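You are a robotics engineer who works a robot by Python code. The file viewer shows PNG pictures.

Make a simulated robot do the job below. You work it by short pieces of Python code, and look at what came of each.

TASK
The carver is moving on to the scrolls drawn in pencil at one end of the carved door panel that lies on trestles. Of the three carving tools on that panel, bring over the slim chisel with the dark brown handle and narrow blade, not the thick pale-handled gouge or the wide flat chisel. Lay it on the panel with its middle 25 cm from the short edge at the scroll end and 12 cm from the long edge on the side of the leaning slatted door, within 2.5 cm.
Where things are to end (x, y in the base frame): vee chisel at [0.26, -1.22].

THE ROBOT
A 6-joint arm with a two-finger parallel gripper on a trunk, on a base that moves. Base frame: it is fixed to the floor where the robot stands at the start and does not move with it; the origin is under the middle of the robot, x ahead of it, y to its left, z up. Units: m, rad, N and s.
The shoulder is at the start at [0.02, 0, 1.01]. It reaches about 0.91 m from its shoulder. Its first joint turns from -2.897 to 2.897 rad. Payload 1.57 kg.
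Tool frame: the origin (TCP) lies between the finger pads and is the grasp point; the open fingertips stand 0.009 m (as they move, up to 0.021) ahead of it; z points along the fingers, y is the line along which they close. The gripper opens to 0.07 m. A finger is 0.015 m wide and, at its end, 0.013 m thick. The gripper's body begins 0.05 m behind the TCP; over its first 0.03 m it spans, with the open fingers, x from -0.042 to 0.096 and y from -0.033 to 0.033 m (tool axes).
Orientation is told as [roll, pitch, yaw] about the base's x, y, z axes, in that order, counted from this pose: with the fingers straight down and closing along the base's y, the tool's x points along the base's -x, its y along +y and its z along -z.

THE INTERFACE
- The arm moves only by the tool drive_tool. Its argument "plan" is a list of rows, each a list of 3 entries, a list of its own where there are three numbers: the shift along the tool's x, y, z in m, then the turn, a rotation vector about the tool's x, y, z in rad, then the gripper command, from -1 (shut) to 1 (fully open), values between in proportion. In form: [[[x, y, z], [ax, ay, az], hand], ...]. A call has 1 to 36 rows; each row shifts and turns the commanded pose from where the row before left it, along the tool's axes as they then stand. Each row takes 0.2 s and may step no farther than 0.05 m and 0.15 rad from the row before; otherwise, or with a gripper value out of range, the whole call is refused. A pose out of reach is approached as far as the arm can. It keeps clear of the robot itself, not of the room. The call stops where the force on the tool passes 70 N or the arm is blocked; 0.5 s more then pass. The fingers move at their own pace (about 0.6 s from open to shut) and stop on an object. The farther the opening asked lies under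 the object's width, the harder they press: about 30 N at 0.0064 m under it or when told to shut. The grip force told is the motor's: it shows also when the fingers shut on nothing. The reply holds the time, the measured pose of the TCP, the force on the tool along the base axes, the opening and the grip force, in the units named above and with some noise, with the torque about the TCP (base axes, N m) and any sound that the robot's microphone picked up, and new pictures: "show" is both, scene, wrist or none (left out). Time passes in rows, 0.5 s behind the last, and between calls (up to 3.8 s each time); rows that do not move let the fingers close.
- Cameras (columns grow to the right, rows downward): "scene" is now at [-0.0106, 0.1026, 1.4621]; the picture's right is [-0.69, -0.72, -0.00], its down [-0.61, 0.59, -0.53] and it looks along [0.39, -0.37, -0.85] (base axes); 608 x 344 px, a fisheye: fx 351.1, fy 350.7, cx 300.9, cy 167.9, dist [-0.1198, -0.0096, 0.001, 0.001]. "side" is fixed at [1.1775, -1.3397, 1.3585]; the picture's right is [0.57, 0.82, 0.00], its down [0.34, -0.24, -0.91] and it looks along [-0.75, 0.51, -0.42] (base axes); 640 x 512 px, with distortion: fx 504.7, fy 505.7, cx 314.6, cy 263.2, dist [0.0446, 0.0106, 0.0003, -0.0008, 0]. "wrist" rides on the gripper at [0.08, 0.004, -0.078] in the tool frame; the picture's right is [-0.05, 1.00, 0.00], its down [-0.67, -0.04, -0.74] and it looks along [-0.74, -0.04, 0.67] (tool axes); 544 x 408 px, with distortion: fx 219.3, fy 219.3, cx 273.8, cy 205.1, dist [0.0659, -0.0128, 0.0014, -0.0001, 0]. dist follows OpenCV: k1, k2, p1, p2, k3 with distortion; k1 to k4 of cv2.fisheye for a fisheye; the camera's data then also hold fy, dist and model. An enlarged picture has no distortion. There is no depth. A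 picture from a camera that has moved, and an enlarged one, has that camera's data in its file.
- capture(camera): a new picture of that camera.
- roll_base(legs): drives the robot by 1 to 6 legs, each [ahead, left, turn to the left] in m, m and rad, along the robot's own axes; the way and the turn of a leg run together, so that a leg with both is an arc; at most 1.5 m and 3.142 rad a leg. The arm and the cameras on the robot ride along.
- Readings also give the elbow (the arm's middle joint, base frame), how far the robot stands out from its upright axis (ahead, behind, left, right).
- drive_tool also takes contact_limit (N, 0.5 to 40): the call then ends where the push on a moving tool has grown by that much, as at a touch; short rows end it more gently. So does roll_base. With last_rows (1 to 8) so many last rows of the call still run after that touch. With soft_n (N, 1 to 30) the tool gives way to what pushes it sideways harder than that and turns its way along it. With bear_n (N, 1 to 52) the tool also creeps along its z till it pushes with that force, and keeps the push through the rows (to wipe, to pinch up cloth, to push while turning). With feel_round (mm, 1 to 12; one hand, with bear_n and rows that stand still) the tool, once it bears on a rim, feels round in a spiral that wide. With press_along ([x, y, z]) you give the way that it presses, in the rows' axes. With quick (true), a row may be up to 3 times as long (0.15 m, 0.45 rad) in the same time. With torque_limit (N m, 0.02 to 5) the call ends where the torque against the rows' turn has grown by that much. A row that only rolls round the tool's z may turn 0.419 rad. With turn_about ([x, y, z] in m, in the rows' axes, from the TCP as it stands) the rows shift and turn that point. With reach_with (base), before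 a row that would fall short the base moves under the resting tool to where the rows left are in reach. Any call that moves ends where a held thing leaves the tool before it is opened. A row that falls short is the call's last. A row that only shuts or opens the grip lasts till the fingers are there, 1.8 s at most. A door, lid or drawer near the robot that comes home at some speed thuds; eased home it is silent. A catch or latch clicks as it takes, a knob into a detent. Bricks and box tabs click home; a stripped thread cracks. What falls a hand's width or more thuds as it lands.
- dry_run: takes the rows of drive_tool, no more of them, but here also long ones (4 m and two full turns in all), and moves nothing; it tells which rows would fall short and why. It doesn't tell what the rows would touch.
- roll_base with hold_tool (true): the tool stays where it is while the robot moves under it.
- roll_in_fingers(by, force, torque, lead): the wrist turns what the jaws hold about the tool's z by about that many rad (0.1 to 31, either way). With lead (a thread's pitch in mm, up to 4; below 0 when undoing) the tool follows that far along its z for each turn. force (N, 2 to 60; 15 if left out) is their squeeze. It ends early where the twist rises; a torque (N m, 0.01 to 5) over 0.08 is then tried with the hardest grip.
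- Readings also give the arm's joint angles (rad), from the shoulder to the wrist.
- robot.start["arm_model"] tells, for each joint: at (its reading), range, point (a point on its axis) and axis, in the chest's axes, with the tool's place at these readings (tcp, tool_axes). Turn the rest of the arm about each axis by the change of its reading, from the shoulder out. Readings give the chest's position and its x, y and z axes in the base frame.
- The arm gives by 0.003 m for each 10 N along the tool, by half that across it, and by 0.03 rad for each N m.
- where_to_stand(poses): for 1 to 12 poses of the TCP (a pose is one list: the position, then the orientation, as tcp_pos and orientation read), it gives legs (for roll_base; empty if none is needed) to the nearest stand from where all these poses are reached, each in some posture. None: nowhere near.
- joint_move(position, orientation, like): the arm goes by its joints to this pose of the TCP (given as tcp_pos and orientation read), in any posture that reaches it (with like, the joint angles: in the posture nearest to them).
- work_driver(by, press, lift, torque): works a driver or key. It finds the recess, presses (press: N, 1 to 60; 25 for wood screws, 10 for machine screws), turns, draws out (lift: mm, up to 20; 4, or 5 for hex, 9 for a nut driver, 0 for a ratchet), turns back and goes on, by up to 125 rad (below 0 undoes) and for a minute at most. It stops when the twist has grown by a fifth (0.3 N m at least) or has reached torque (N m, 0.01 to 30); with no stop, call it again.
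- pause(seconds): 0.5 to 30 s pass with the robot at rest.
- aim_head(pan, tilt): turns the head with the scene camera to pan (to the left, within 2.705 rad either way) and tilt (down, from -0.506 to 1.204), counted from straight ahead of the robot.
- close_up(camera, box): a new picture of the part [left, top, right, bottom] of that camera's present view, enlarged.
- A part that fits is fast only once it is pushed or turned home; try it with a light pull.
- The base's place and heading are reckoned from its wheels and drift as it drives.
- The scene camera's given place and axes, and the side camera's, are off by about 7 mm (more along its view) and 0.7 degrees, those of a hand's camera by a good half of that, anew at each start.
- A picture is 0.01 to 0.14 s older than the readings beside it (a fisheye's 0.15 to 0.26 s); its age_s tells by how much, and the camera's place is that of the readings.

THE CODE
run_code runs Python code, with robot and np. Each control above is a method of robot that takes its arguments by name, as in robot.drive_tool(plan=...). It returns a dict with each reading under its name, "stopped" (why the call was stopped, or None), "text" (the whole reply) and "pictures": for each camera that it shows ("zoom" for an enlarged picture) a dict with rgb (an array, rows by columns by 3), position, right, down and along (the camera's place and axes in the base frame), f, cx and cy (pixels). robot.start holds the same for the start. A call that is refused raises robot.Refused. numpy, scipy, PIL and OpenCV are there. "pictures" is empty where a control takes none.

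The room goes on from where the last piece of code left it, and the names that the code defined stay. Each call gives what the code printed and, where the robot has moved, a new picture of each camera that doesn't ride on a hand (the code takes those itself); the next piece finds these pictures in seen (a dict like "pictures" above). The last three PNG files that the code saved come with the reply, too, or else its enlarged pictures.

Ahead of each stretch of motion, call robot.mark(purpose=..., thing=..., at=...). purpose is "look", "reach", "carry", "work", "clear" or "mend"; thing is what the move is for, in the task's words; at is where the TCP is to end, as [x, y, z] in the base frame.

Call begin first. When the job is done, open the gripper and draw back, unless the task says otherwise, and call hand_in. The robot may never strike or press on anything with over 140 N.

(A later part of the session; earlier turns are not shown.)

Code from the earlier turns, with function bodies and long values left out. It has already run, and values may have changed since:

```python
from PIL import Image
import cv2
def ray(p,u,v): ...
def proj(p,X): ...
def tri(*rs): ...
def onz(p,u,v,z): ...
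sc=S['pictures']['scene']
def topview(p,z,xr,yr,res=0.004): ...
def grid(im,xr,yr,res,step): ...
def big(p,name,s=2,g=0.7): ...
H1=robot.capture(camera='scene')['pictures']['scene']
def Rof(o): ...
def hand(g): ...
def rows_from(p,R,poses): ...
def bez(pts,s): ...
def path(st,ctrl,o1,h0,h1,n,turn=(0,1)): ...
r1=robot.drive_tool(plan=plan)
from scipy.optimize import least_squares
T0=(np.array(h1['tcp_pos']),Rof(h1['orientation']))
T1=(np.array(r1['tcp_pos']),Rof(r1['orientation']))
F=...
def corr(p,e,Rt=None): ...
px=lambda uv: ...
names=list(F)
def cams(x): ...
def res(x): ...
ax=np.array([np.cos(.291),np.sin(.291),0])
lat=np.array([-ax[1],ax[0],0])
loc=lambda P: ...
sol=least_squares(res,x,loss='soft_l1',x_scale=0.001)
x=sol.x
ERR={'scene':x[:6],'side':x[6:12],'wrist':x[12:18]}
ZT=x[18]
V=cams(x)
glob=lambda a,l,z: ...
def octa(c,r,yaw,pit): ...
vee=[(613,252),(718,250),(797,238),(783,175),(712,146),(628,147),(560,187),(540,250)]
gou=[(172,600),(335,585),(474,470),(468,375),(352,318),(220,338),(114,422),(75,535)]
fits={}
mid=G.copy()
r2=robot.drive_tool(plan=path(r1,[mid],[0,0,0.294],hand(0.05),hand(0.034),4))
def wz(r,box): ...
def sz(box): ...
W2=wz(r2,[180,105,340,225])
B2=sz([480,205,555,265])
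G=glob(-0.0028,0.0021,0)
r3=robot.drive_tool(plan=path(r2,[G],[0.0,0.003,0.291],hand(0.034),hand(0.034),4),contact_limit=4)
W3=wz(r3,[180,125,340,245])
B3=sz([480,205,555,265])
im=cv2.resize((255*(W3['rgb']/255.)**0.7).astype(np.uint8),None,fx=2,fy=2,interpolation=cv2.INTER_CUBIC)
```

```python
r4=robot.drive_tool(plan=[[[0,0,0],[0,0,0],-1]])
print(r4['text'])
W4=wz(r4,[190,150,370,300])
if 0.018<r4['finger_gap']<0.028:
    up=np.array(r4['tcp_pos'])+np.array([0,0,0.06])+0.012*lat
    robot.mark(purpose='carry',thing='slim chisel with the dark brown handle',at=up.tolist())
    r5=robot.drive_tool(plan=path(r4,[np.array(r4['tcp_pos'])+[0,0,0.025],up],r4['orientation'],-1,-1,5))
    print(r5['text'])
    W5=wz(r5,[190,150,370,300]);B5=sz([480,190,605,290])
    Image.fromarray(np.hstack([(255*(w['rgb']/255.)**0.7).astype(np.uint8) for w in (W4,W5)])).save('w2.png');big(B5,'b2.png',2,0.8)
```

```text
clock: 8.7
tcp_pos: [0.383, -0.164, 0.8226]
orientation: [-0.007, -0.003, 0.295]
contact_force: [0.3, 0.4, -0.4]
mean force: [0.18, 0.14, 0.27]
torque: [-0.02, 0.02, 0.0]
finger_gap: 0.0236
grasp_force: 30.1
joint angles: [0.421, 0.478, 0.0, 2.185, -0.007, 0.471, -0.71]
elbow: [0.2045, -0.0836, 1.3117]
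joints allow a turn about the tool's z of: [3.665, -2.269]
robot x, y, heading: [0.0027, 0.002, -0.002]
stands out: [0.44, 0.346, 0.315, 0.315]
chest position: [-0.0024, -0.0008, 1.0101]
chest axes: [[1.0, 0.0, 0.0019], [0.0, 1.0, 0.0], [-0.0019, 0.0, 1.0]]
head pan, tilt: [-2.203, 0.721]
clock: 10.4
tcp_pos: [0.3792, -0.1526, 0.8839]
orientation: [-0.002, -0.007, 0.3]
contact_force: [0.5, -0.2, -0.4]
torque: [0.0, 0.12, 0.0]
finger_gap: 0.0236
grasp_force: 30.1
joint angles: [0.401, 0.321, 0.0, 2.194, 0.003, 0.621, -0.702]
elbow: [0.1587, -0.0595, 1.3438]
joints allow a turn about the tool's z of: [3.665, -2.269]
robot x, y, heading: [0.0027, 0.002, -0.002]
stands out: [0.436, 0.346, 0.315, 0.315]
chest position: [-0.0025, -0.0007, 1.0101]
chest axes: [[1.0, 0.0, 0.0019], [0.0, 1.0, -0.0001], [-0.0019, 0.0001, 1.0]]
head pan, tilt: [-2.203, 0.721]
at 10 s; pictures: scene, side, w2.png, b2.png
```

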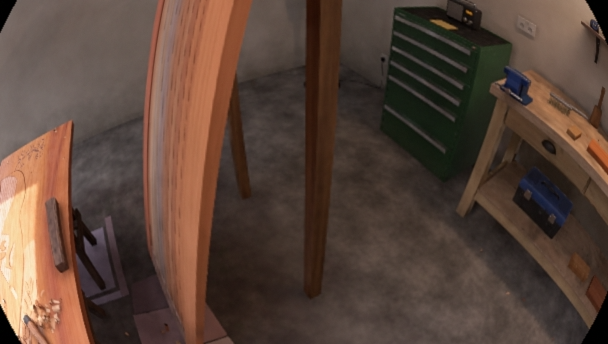

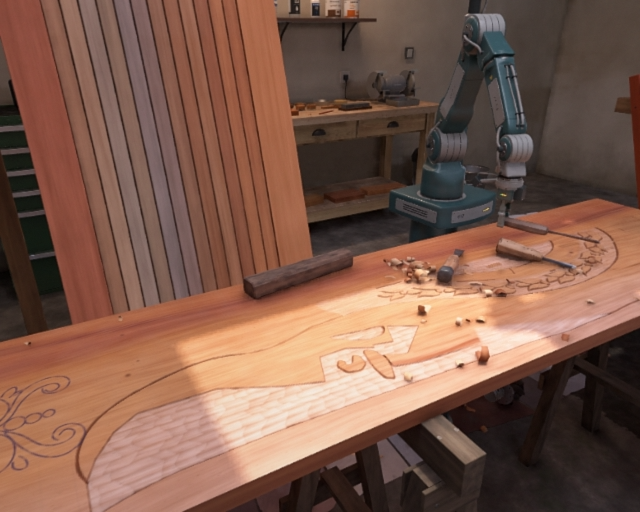

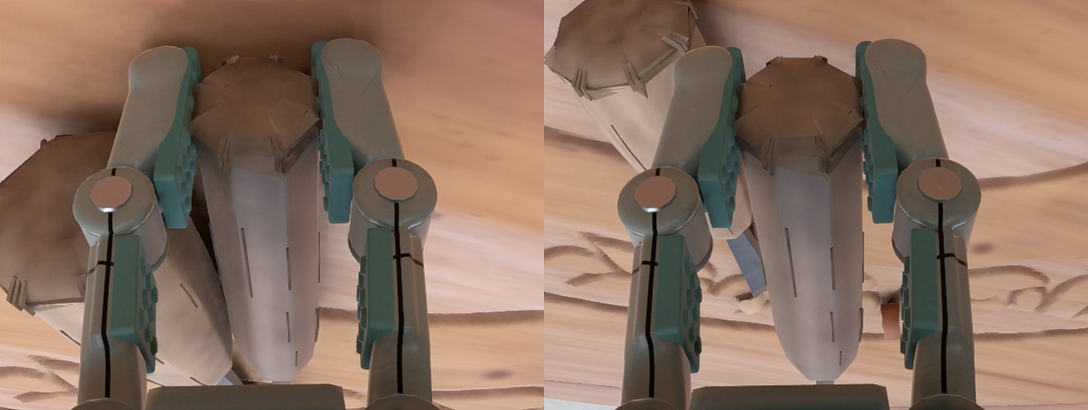

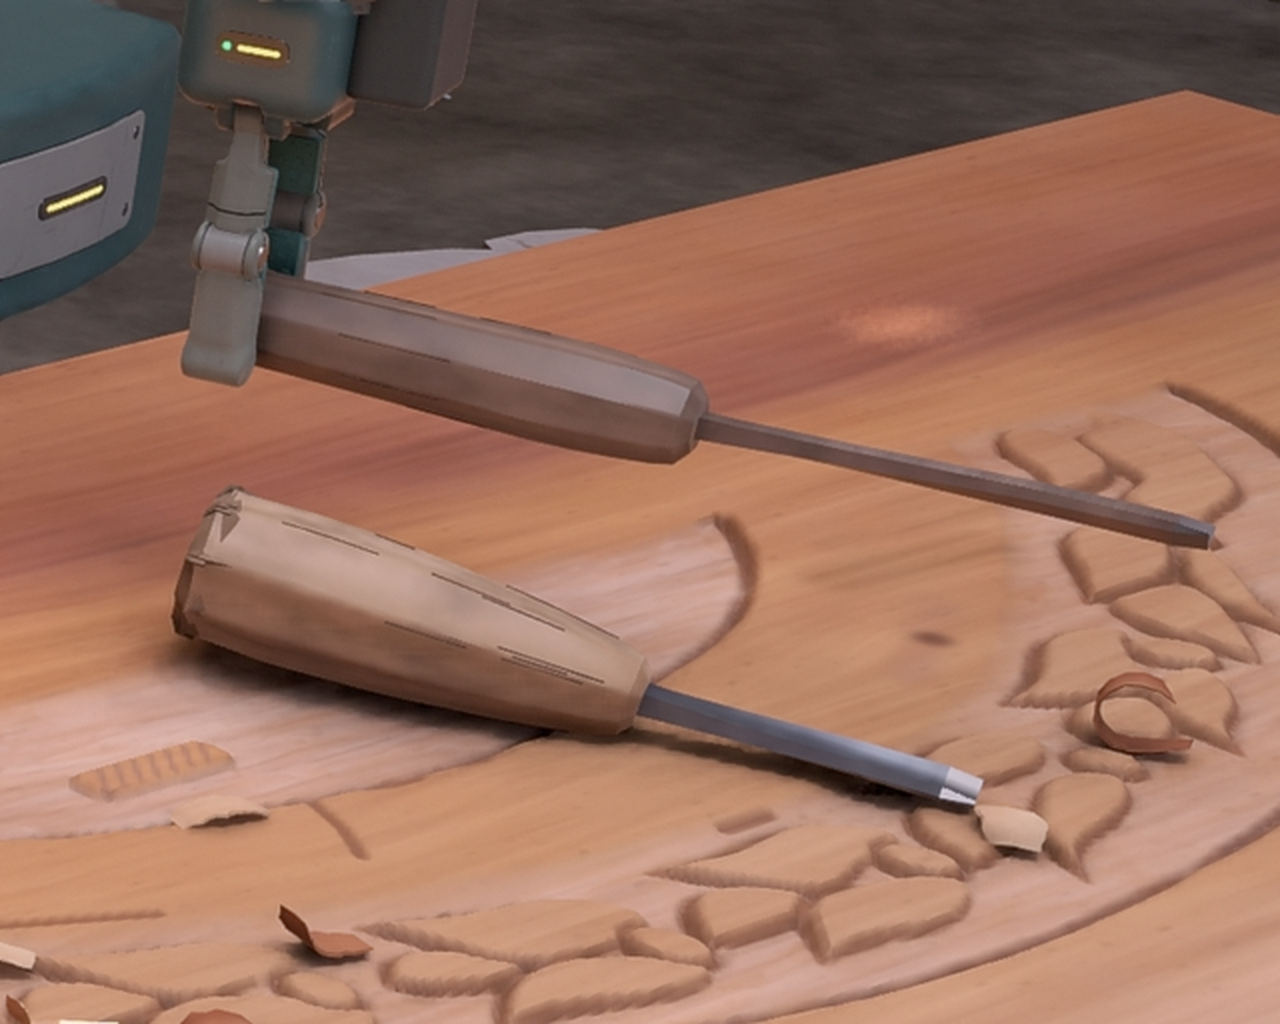

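```python
carry=[0.30,-0.09,0.96]
plan=path(r5,[[0.36,-0.14,0.95],carry],[0,0,np.pi/2],-1,-1,15)
print(max(np.linalg.norm(r[1]) for r in plan),robot.dry_run(plan=plan)['text'])
robot.mark(purpose='carry',thing='slim chisel with the dark brown handle',at=carry)
r6=robot.drive_tool(plan=plan)
print(r6['text'])
robot.mark(purpose='look',thing='floor behind the robot',at=r6['tcp_pos'])
h2=robot.aim_head(pan=-2.7,tilt=1.05)
def camR(p): return np.stack([p['right'],p['down'],p['along']],1)
def scorr(p): return corr(p,ERR['scene'],camR(p)@camR(sc).T)
H2=scorr(robot.capture(camera='scene')['pictures']['scene'])
big(H2,'h2.png')
W6=wz(h2,[190,150,370,300])
Image.fromarray(np.hstack([(255*(w['rgb']/255.)**0.7).astype(np.uint8) for w in (W5,W6)])).save('w2.png')
def floor(ps,xr,yr,res=0.003,foot=()):
    t=None
    for p in ps:
        a=topview(p,0,xr,yr,res)
        t=a if t is None else np.where((t.sum(2)<15)[...,None],a,t)
    t=grid((255*(t/255.)**0.7).astype(np.uint8),xr,yr,res,0.5)
    for (x_,y_,h_) in foot:
        c,s=np.cos(h_),np.sin(h_)
        P=np.array([[x_+c*a-s*b,y_+s*a+c*b] for a,b in[(.346,.315),(.346,-.315),(-.346,-.315),(-.346,.315)]])
        cv2.polylines(t,[np.round(np.stack([(yr[1]-P[:,1])/res,(xr[1]-P[:,0])/res],1)).astype(np.int32)],True,(0,255,0),1)
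    Image.fromarray(t).save('t.png')
e1=np.array([np.cos(-.085),np.sin(-.085)]);e2=np.array([-e1[1],e1[0]])
uv2=lambda u,v:(*(u*e1+v*e2),-0.085)
floor([H2,scorr(H1),scorr(sc)],(-2.2,0.8),(-2.8,1.0),foot=[(0,0,0),uv2(-1.11,-0.05),uv2(-1.11,-1.85),uv2(0.05,-1.85)])
```

```text
0.13283699702350554 every row is in reach
clock: 13.8
tcp_pos: [0.3003, -0.0896, 0.9608]
orientation: [0.004, 0.0, 1.566]
contact_force: [0.2, -0.5, -1.0]
torque: [-0.09, -0.05, -0.03]
finger_gap: 0.0236
grasp_force: 29.5
joint angles: [0.302, -0.063, 0.0, 2.409, -0.005, 0.801, -1.866]
elbow: [0.0324, -0.0041, 1.3747]
joints allow a turn about the tool's z of: [4.887, -1.047]
robot x, y, heading: [0.0027, 0.002, -0.002]
stands out: [0.357, 0.347, 0.315, 0.315]
chest position: [-0.0029, -0.0003, 1.0101]
chest axes: [[1.0, 0.0, 0.0024], [0.0, 1.0, -0.0004], [-0.0024, 0.0004, 1.0]]
head pan, tilt: [-2.203, 0.721]
at 15 s; pictures: scene, side, h2.png, w2.png, t.png
```

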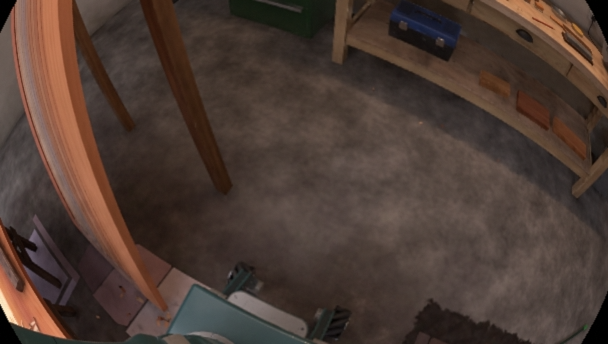

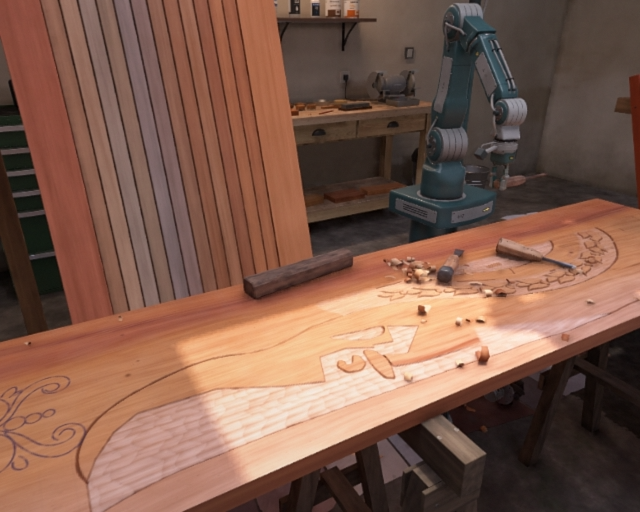

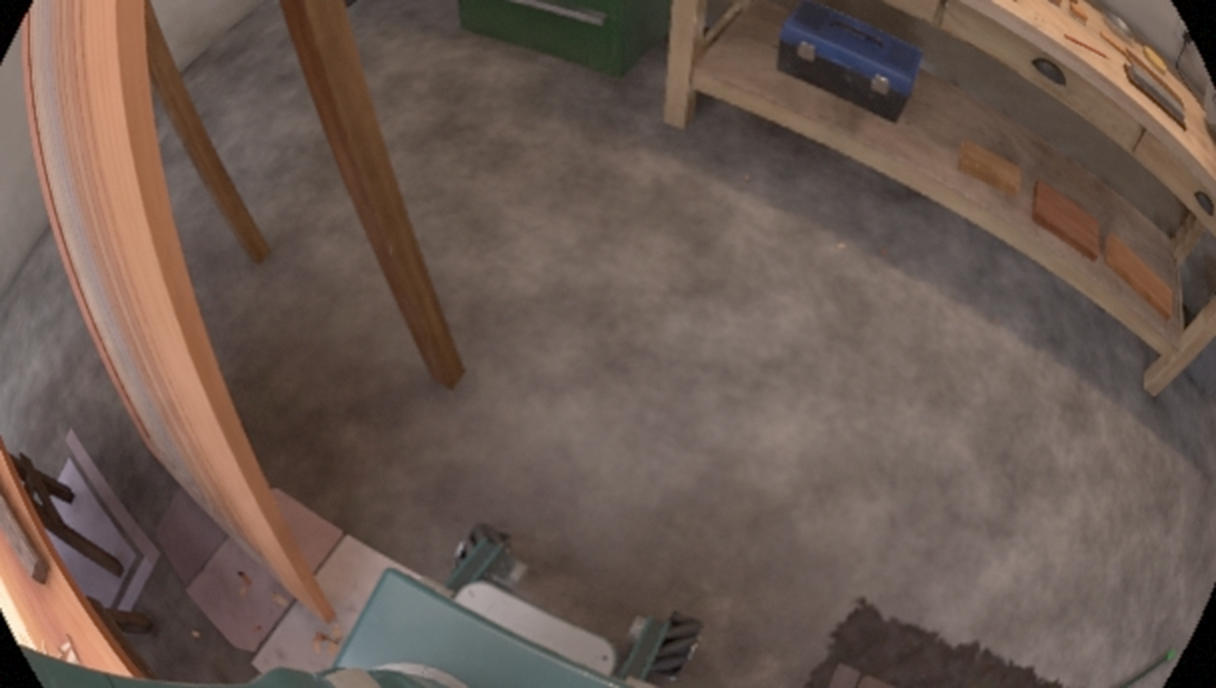

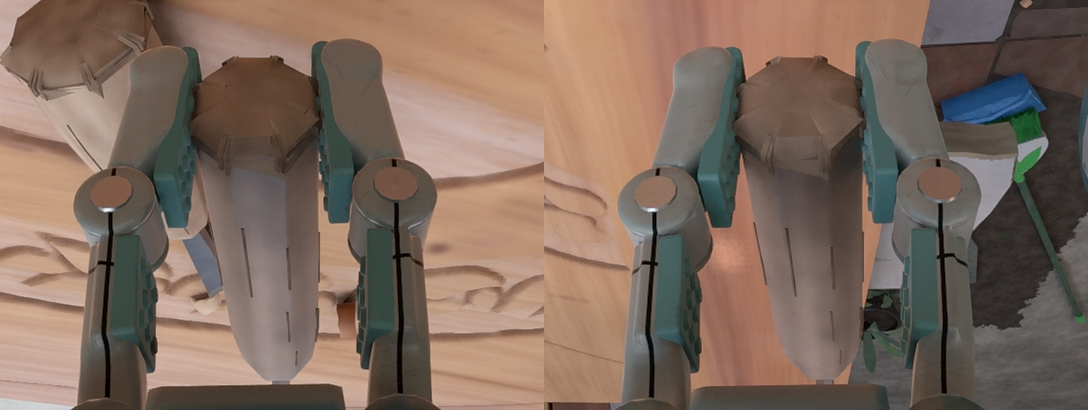

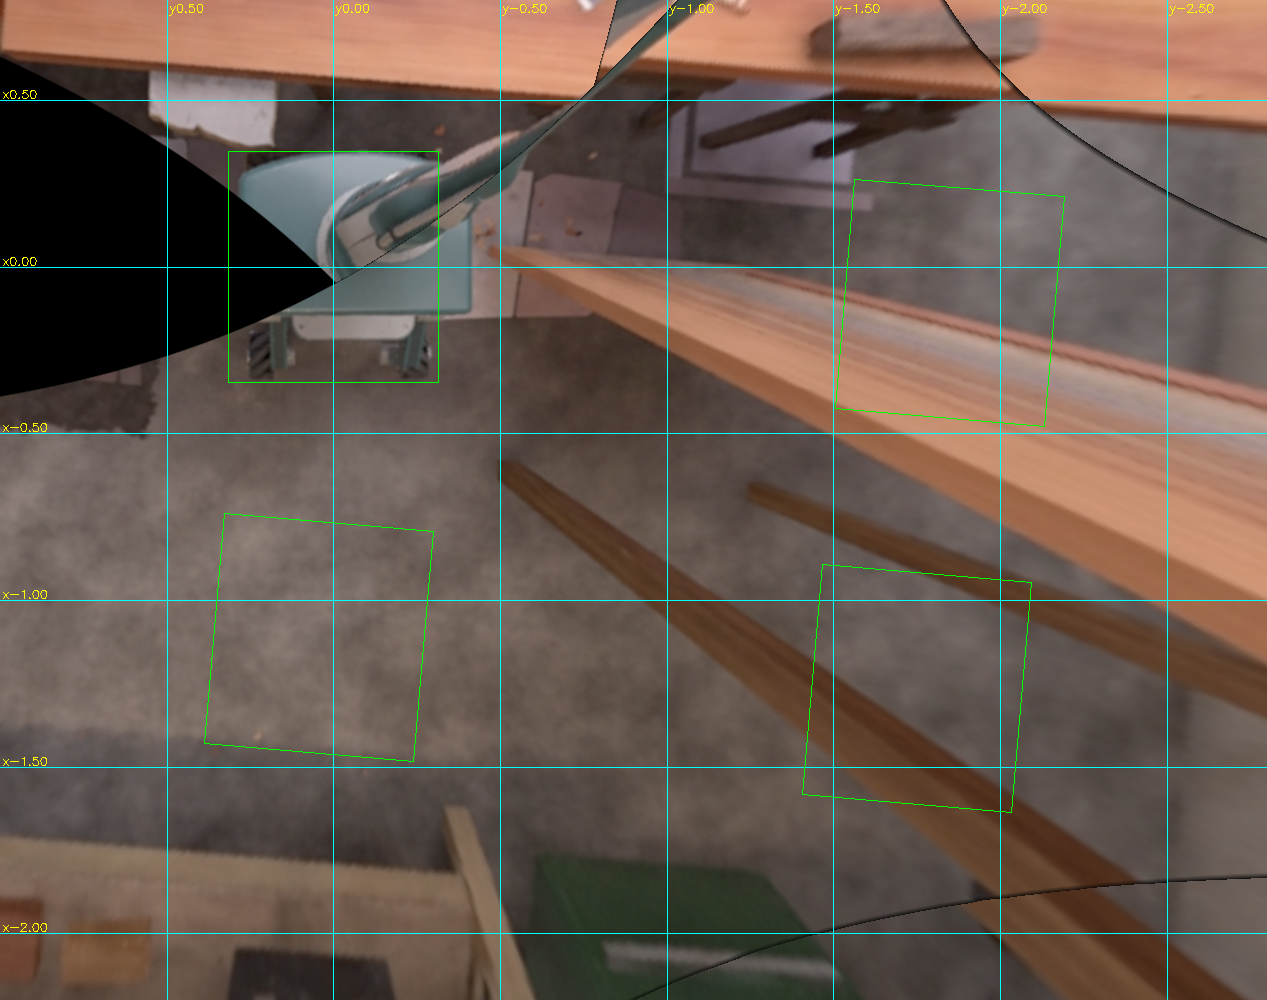

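```python
robot.mark(purpose='carry',thing='slim chisel with the dark brown handle',at=[-0.80,-0.07,0.96])
b1=robot.roll_base(legs=[[-1.09,0,-0.083]])
print(b1['text'])
H3=scorr(robot.capture(camera='scene')['pictures']['scene']);big(H3,'h2.png')
W7=wz(b1,[190,150,370,300])
Image.fromarray(np.hstack([(255*(w['rgb']/255.)**0.7).astype(np.uint8) for w in (W5,W7)])).save('w2.png')
def after(pose,legs):
    x_,y_,h_=pose;out=[]
    for a,l,t in legs:
        k=np.sinc(t/2/np.pi);c,s=np.cos(h_+t/2),np.sin(h_+t/2)
        x_+=k*(c*a-s*l);y_+=k*(s*a+c*l);h_+=t;out.append((x_,y_,h_))
    return out
P=b1['robot x, y, heading']
floor([H3],(-2.2,0.8),(-2.8,1.0),foot=[P]+after(P,[[0,-0.75,0],[0,-0.75,0]]))
```

```text
clock: 20.8
tcp_pos: [-0.8031, -0.0548, 0.9589]
orientation: [0.006, 0.001, 1.483]
contact_force: [0.4, -0.5, 0.2]
torque: [-0.12, -0.03, 0.02]
finger_gap: 0.0236
grasp_force: 29.8
joint angles: [0.305, -0.066, 0.0, 2.412, -0.003, 0.801, -1.866]
elbow: [-1.0639, 0.0493, 1.3733]
robot x, y, heading: [-1.0957, 0.056, -0.086]
stands out: [0.371, 0.369, 0.317, 0.319]
chest position: [-1.0978, 0.0577, 1.0093]
chest axes: [[0.9966, -0.0818, -0.0006], [0.0818, 0.9966, -0.0004], [0.0006, 0.0004, 1.0]]
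head pan, tilt: [-2.702, 1.051]
at 21 s; pictures: scene, side, h2.png, w2.png, t.png
```

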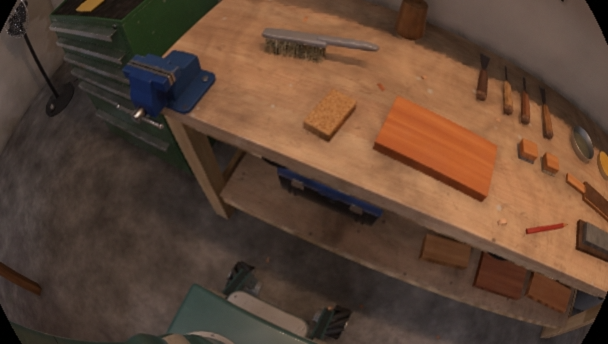

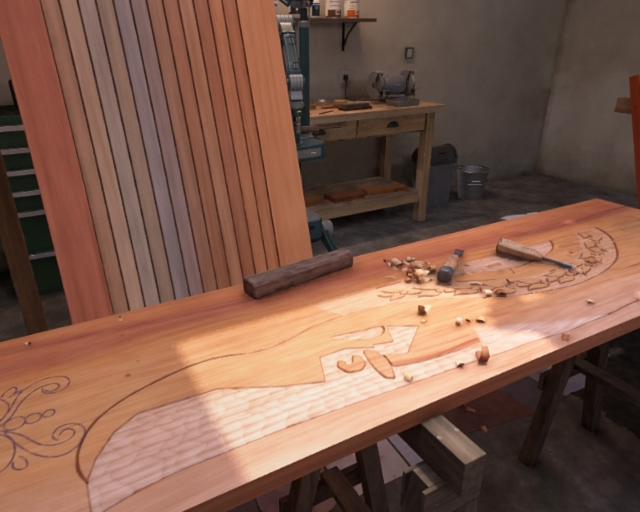

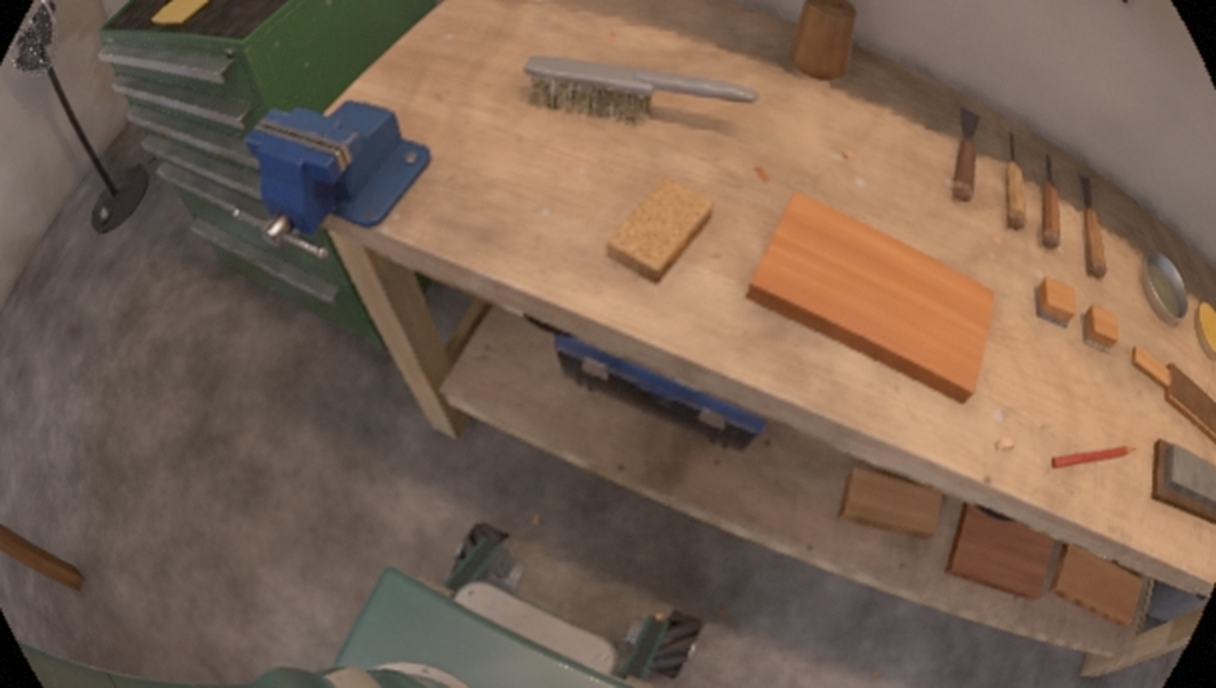

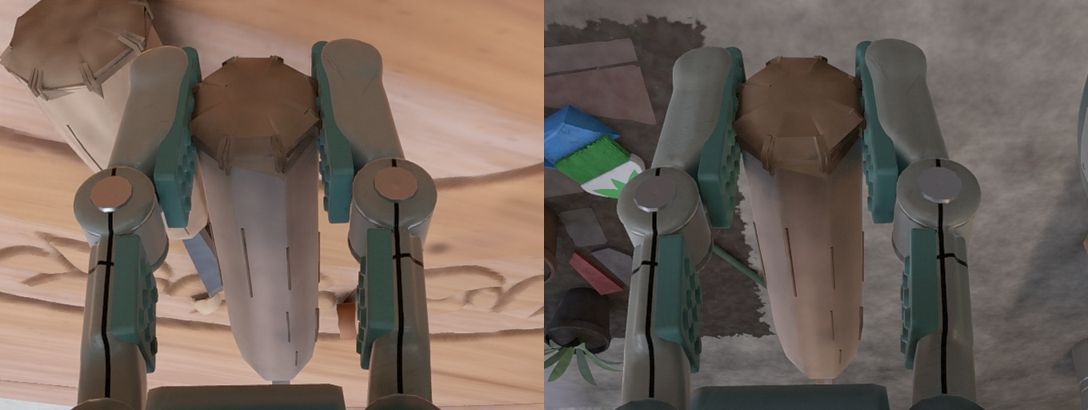

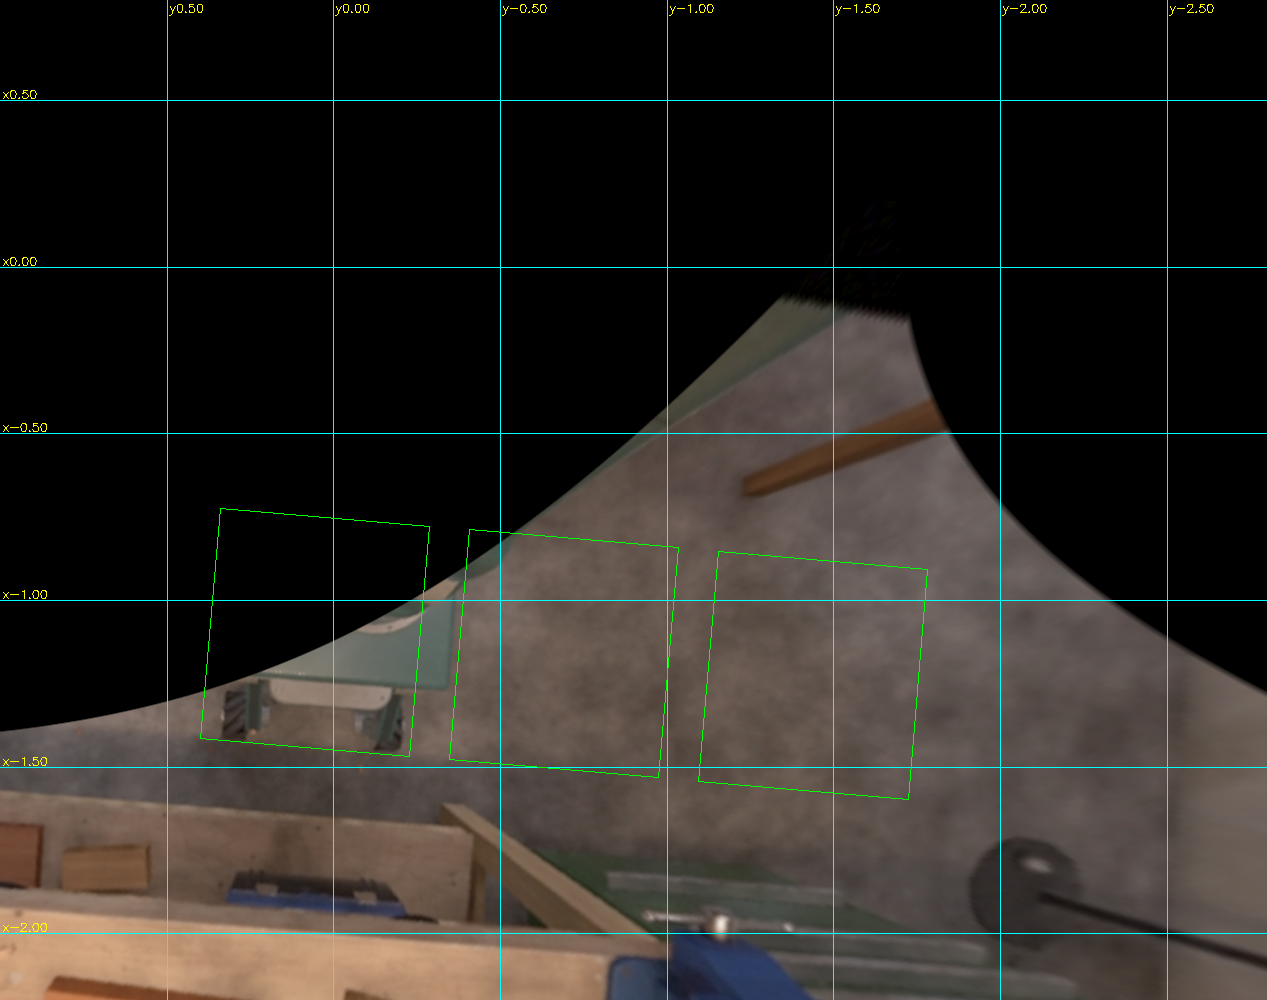

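```python
legs=[[0.02,-1.45,0],[0.10,-0.36,0]]
E=after(P,legs)[-1];print(E)
robot.mark(purpose='carry',thing='slim chisel with the dark brown handle',at=[E[0]+0.29,E[1]-0.11,0.96])
b2=robot.roll_base(legs=legs)
print(b2['text'])
if b2['stopped'] is None:
    robot.mark(purpose='look',thing='scroll end of the carved door panel',at=b2['tcp_pos'])
    h3=robot.aim_head(pan=0.6,tilt=0.85)
    H4=scorr(robot.capture(camera='scene')['pictures']['scene']);big(H4,'h2.png')
    W7=wz(b2,[190,150,370,300])
    Image.fromarray(np.hstack([(255*(w['rgb']/255.)**0.7).astype(np.uint8) for w in (W5,W7)])).save('w2.png')
    P=b2['robot x, y, heading']
    floor([H4],(-1.7,1.3),(-2.8,0.0),foot=[P]+after(P,[[1.1,0,0]]))
```

```text
(np.float64(-1.1316116806135867), np.float64(-1.7576180279197455), -0.086)
clock: 30.5
tcp_pos: [-0.8542, -1.8917, 0.9597]
orientation: [0.006, 0.003, 1.466]
contact_force: [0.0, -0.1, -1.6]
torque: [-0.1, 0.04, 0.01]
finger_gap: 0.0236
grasp_force: 30.1
joint angles: [0.305, -0.066, 0.0, 2.412, -0.003, 0.801, -1.868]
elbow: [-1.1118, -1.783, 1.3742]
robot x, y, heading: [-1.1429, -1.7726, -0.101]
stands out: [0.371, 0.371, 0.299, 0.32]
chest position: [-1.145, -1.7731, 1.0089]
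chest axes: [[0.9949, -0.1006, -0.0006], [0.1006, 0.9949, -0.0004], [0.0006, 0.0004, 1.0]]
head pan, tilt: [-2.702, 1.051]
at 34 s; pictures: scene, side, h2.png, w2.png, t.png
```

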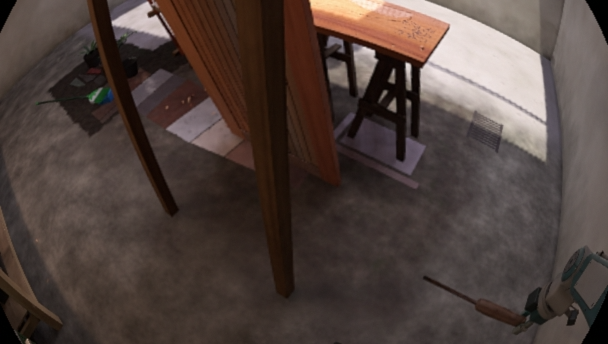

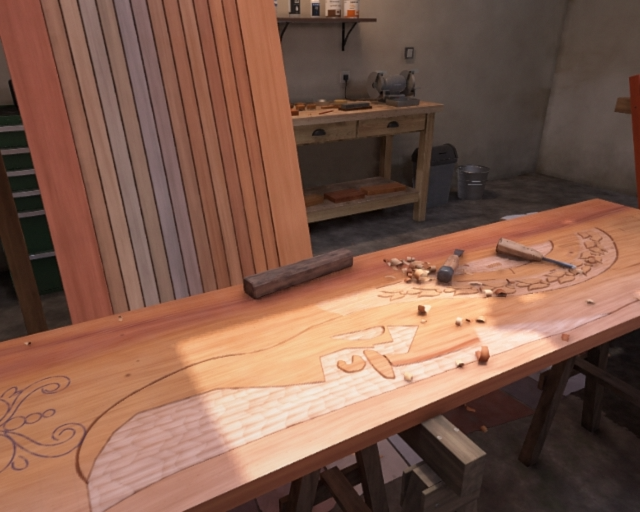

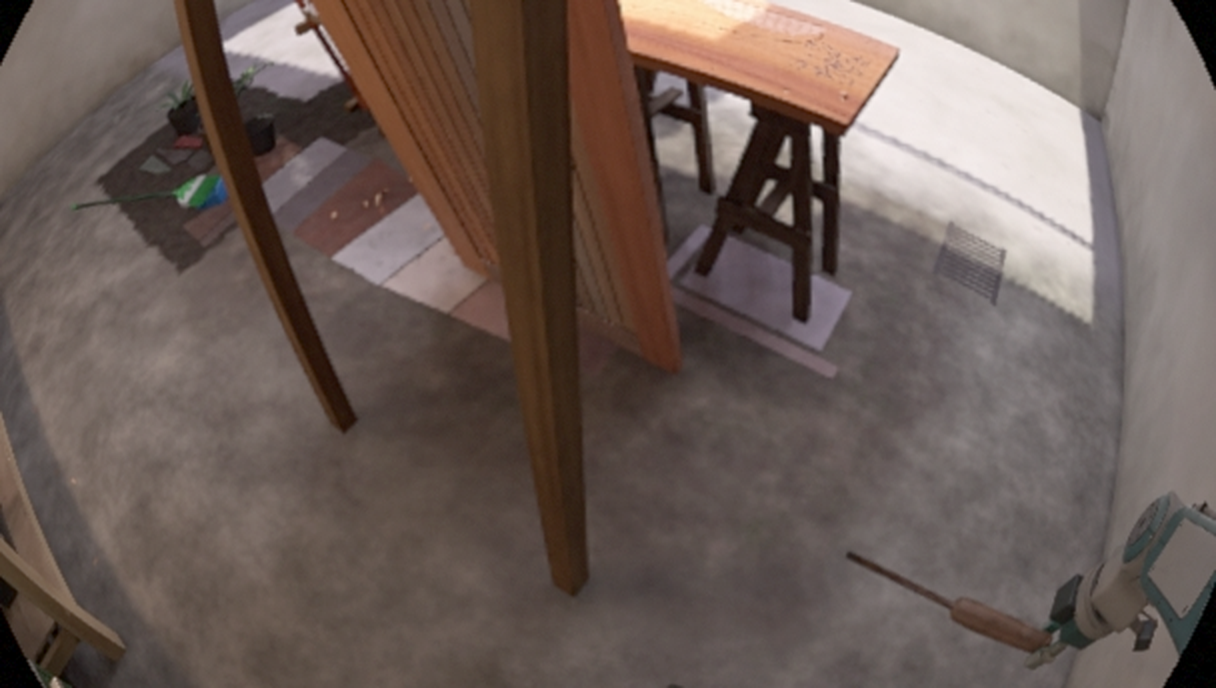

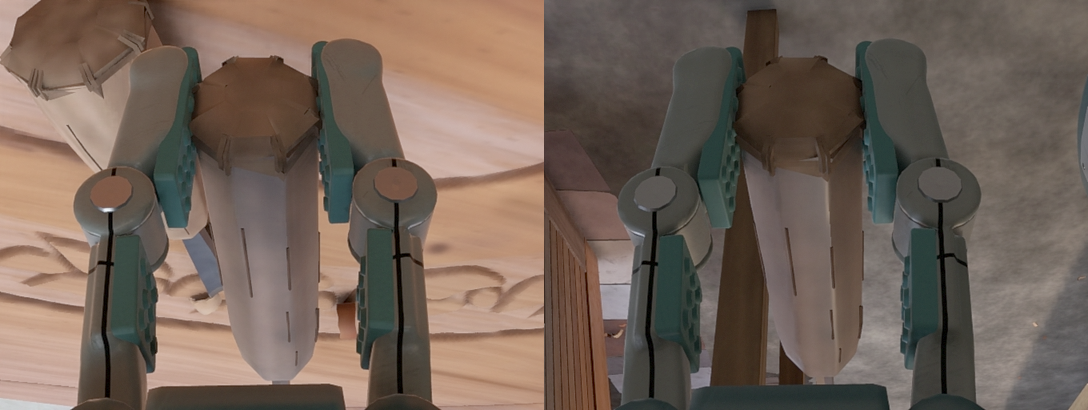

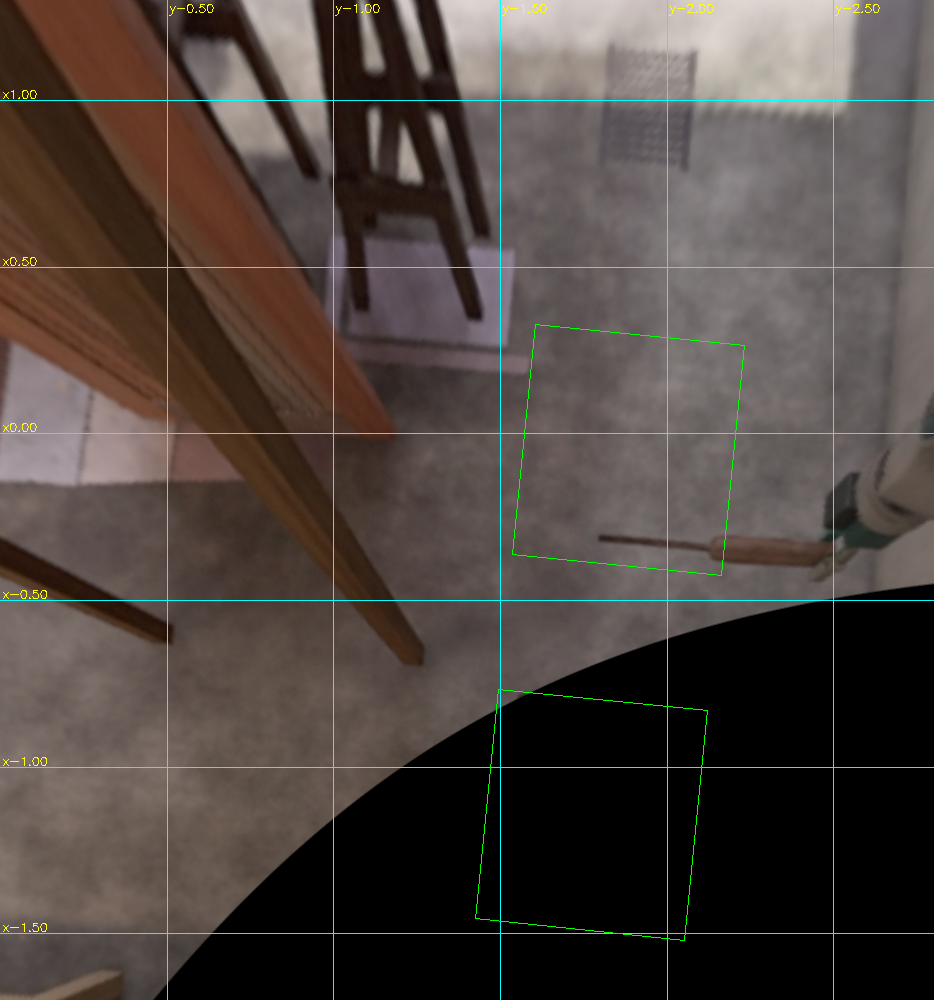

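```python
c1=onz(H4,*px((845,124)),ZT);c2=onz(H4,*px((898,48)),ZT);c3=onz(H4,*px((630,52)),ZT)
print(c1,c2,c3,np.linalg.norm(c2-c1))
tg=c1[:2]+0.12*e1+0.25*e2;tcp_t=tg-0.113*e2;print(tg,tcp_t)
legs=[[1.14,0.03,0]];E=after(P,legs)[-1];print(E)
rel=np.array([*(tcp_t-np.array(E[:2])+np.array(P[:2])),0.823])
plan=path(h3,[rel+[0,0,0.12],rel],[0,0,np.pi/2-0.085],-1,-1,20)
print(robot.dry_run(plan=plan)['text'])
# the chisel in the tool frame
Rt=Rof(h3['orientation']);o,d=ray(H4,*px((848,554)));o=Rt.T@(o-h3['tcp_pos']);d=Rt.T@d
print('tip in tool',o+d*(0.0105-o[2])/d[2])
```

```text
[ 0.1271 -1.4356  0.801 ] [ 0.6889 -1.4797  0.801 ] [ 0.1629 -0.9288  0.801 ] 0.5635003891997419
[ 0.2679 -1.1967] [ 0.2583 -1.3093]
(np.float64(-0.005684777689499709), np.float64(-1.8576972276004282), -0.101)
every row is in reach
tip in tool [-0.239  -0.002   0.0105]
at 34 s; pictures: scene, side
```

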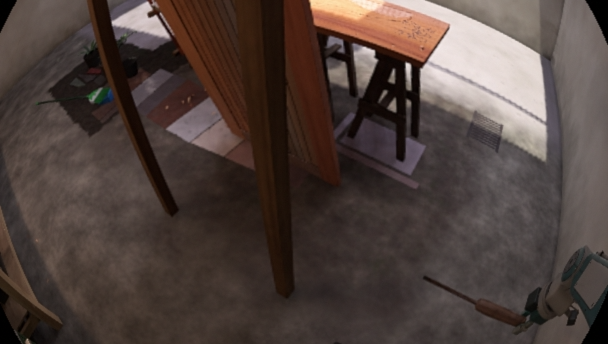

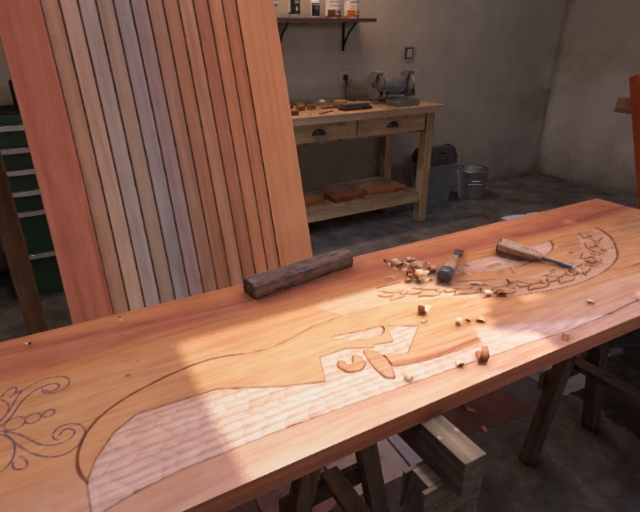

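```python
robot.mark(purpose='carry',thing='slim chisel with the dark brown handle',at=[E[0]+0.29,E[1]-0.12,0.96])
b3=robot.roll_base(legs=legs)
print(b3['text'])
H5=scorr(robot.capture(camera='scene')['pictures']['scene']);big(H5,'h2.png')
W8=corr(robot.capture(camera='wrist')['pictures']['wrist'],ERR['wrist'],Rof(b3['orientation']));big(W8,'w2.png')
SD=corr(robot.close_up(camera='side',box=[0,300,250,500])['pictures']['zoom'],ERR['side'])
xr=(0.05,0.75);yr=(-1.55,-1.0)
Image.fromarray(np.hstack([grid(topview(p,ZT,xr,yr,0.001),xr,yr,0.001,0.1) for p in (H5,W8,SD)])).save('t.png')
```

```text
clock: 39.5
tcp_pos: [0.2827, -1.9624, 0.959]
orientation: [0.006, 0.001, 1.479]
contact_force: [-0.4, 0.2, -0.9]
torque: [-0.08, -0.04, -0.01]
finger_gap: 0.0236
grasp_force: 29.5
joint angles: [0.304, -0.066, 0.0, 2.412, -0.003, 0.801, -1.866]
elbow: [0.0234, -1.8554, 1.3756]
robot x, y, heading: [-0.0136, -1.8513, -0.084]
stands out: [0.364, 0.368, 0.33, 0.322]
chest position: [-0.0099, -1.8495, 1.0089]
chest axes: [[0.9964, -0.0847, -0.0006], [0.0847, 0.9964, -0.0005], [0.0007, 0.0004, 1.0]]
head pan, tilt: [0.6, 0.848]
at 40 s; pictures: scene, side, h2.png, w2.png, t.png
```

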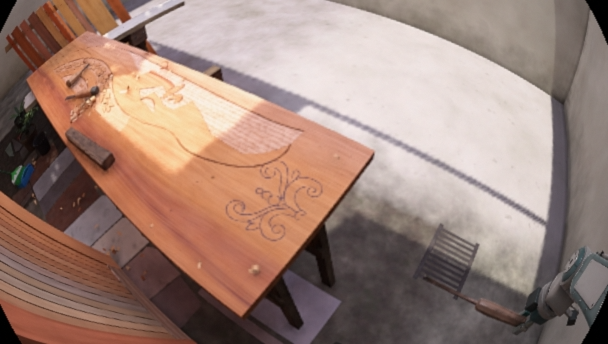

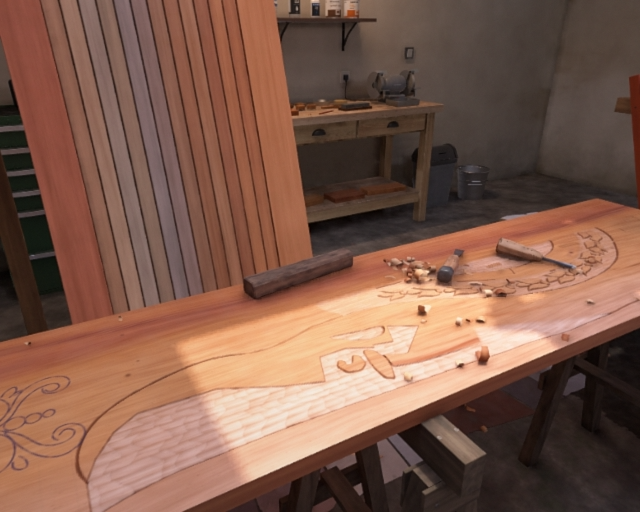

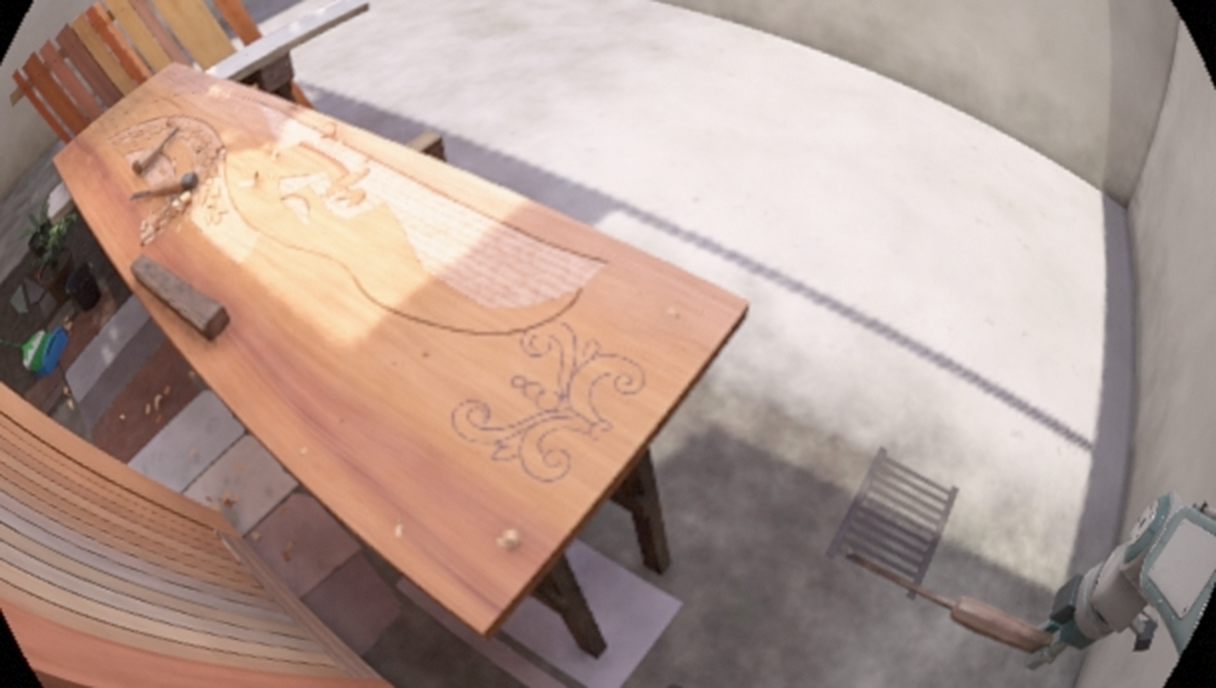

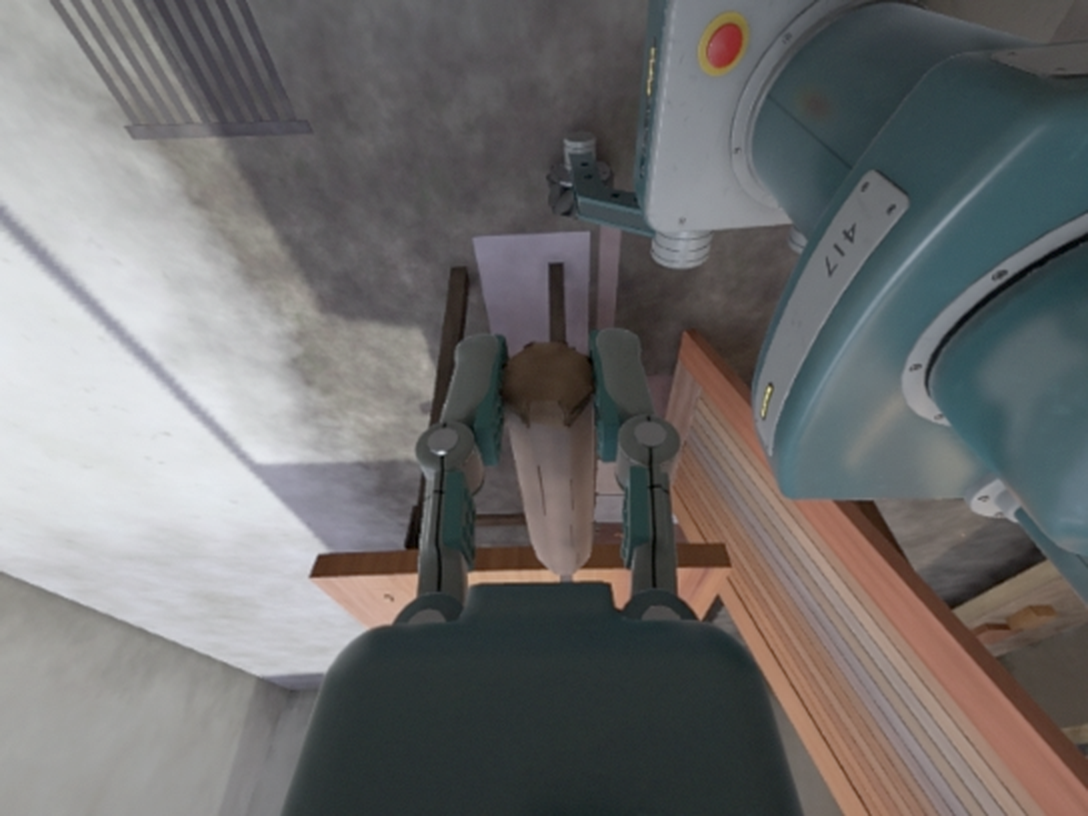

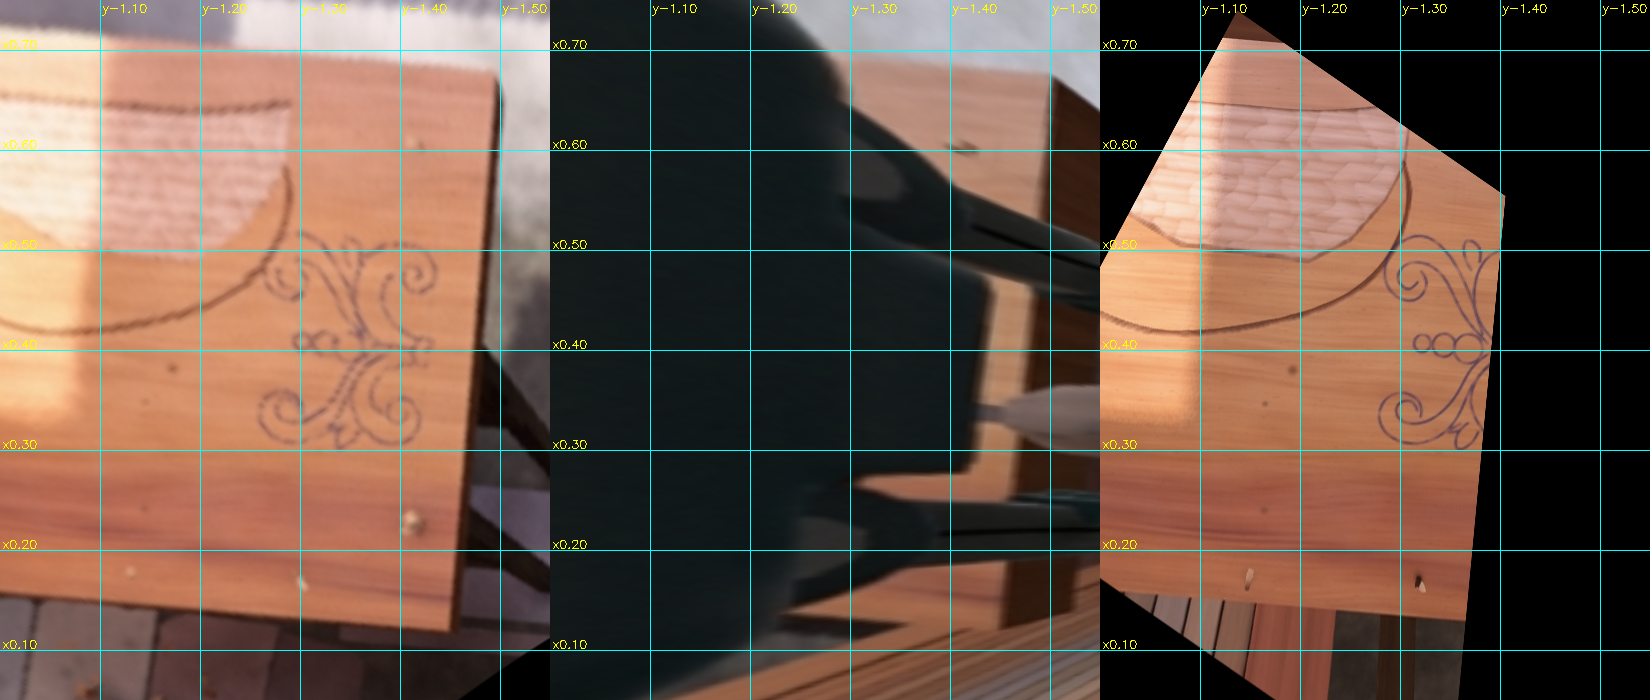

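```python
Z5=scorr(robot.close_up(camera='scene',box=[120,140,390,335])['pictures']['zoom'])
corner=np.array([0.120,-1.450])
tg=corner+0.12*e1+0.25*e2;tcp_t=tg-0.113*e2;print(tg,tcp_t)
YAW=np.pi/2-0.085
plan=path(b3,[[0.33,-1.70,0.96],[0.255,-1.36,0.94],[*tcp_t,0.845]],[0,0,YAW],-1,-1,23)
print(max(np.linalg.norm(r[0]) for r in plan));d=robot.dry_run(plan=plan)['text'];print(d)
if d.startswith('every row'):
    robot.mark(purpose='carry',thing='slim chisel with the dark brown handle',at=[*tcp_t,0.822])
    r7=robot.drive_tool(plan=plan);print(r7['text'])
    Z6=scorr(robot.close_up(camera='scene',box=[120,140,390,335])['pictures']['zoom']);big(Z6,'h2.png',2,0.9)
    W9=corr(robot.capture(camera='wrist')['pictures']['wrist'],ERR['wrist'],Rof(r7['orientation']))
    SD=sz([0,280,250,480]);big(SD,'b2.png',2,0.9)
    xr=(0.05,0.55);yr=(-1.55,-1.0)
    Image.fromarray(np.hstack([grid(topview(p,ZT,xr,yr,0.001),xr,yr,0.001,0.1) for p in (Z5,W9,SD)])).save('t.png')
```

```text
[ 0.2608 -1.2111] [ 0.2512 -1.3237]
0.0456768336022814
every row is in reach
clock: 45.1
tcp_pos: [0.2508, -1.3247, 0.8452]
orientation: [0.001, 0.001, 1.488]
contact_force: [0.3, 0.5, -0.9]
torque: [-0.07, 0.0, 0.01]
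finger_gap: 0.0236
grasp_force: 30.2
joint angles: [-1.223, 0.771, 0.0, 1.506, 0.002, 0.86, -0.351]
elbow: [0.1274, -1.5972, 1.2415]
joints allow a turn about the tool's z of: [3.316, -2.618]
robot x, y, heading: [-0.0137, -1.8512, -0.084]
stands out: [0.362, 0.367, 0.601, 0.322]
chest position: [-0.0095, -1.8466, 1.0095]
chest axes: [[0.9964, -0.0847, -0.0007], [0.0847, 0.9964, -0.003], [0.0009, 0.003, 1.0]]
head pan, tilt: [0.6, 0.848]
at 45 s; pictures: scene, side, h2.png, b2.png, t.png
```

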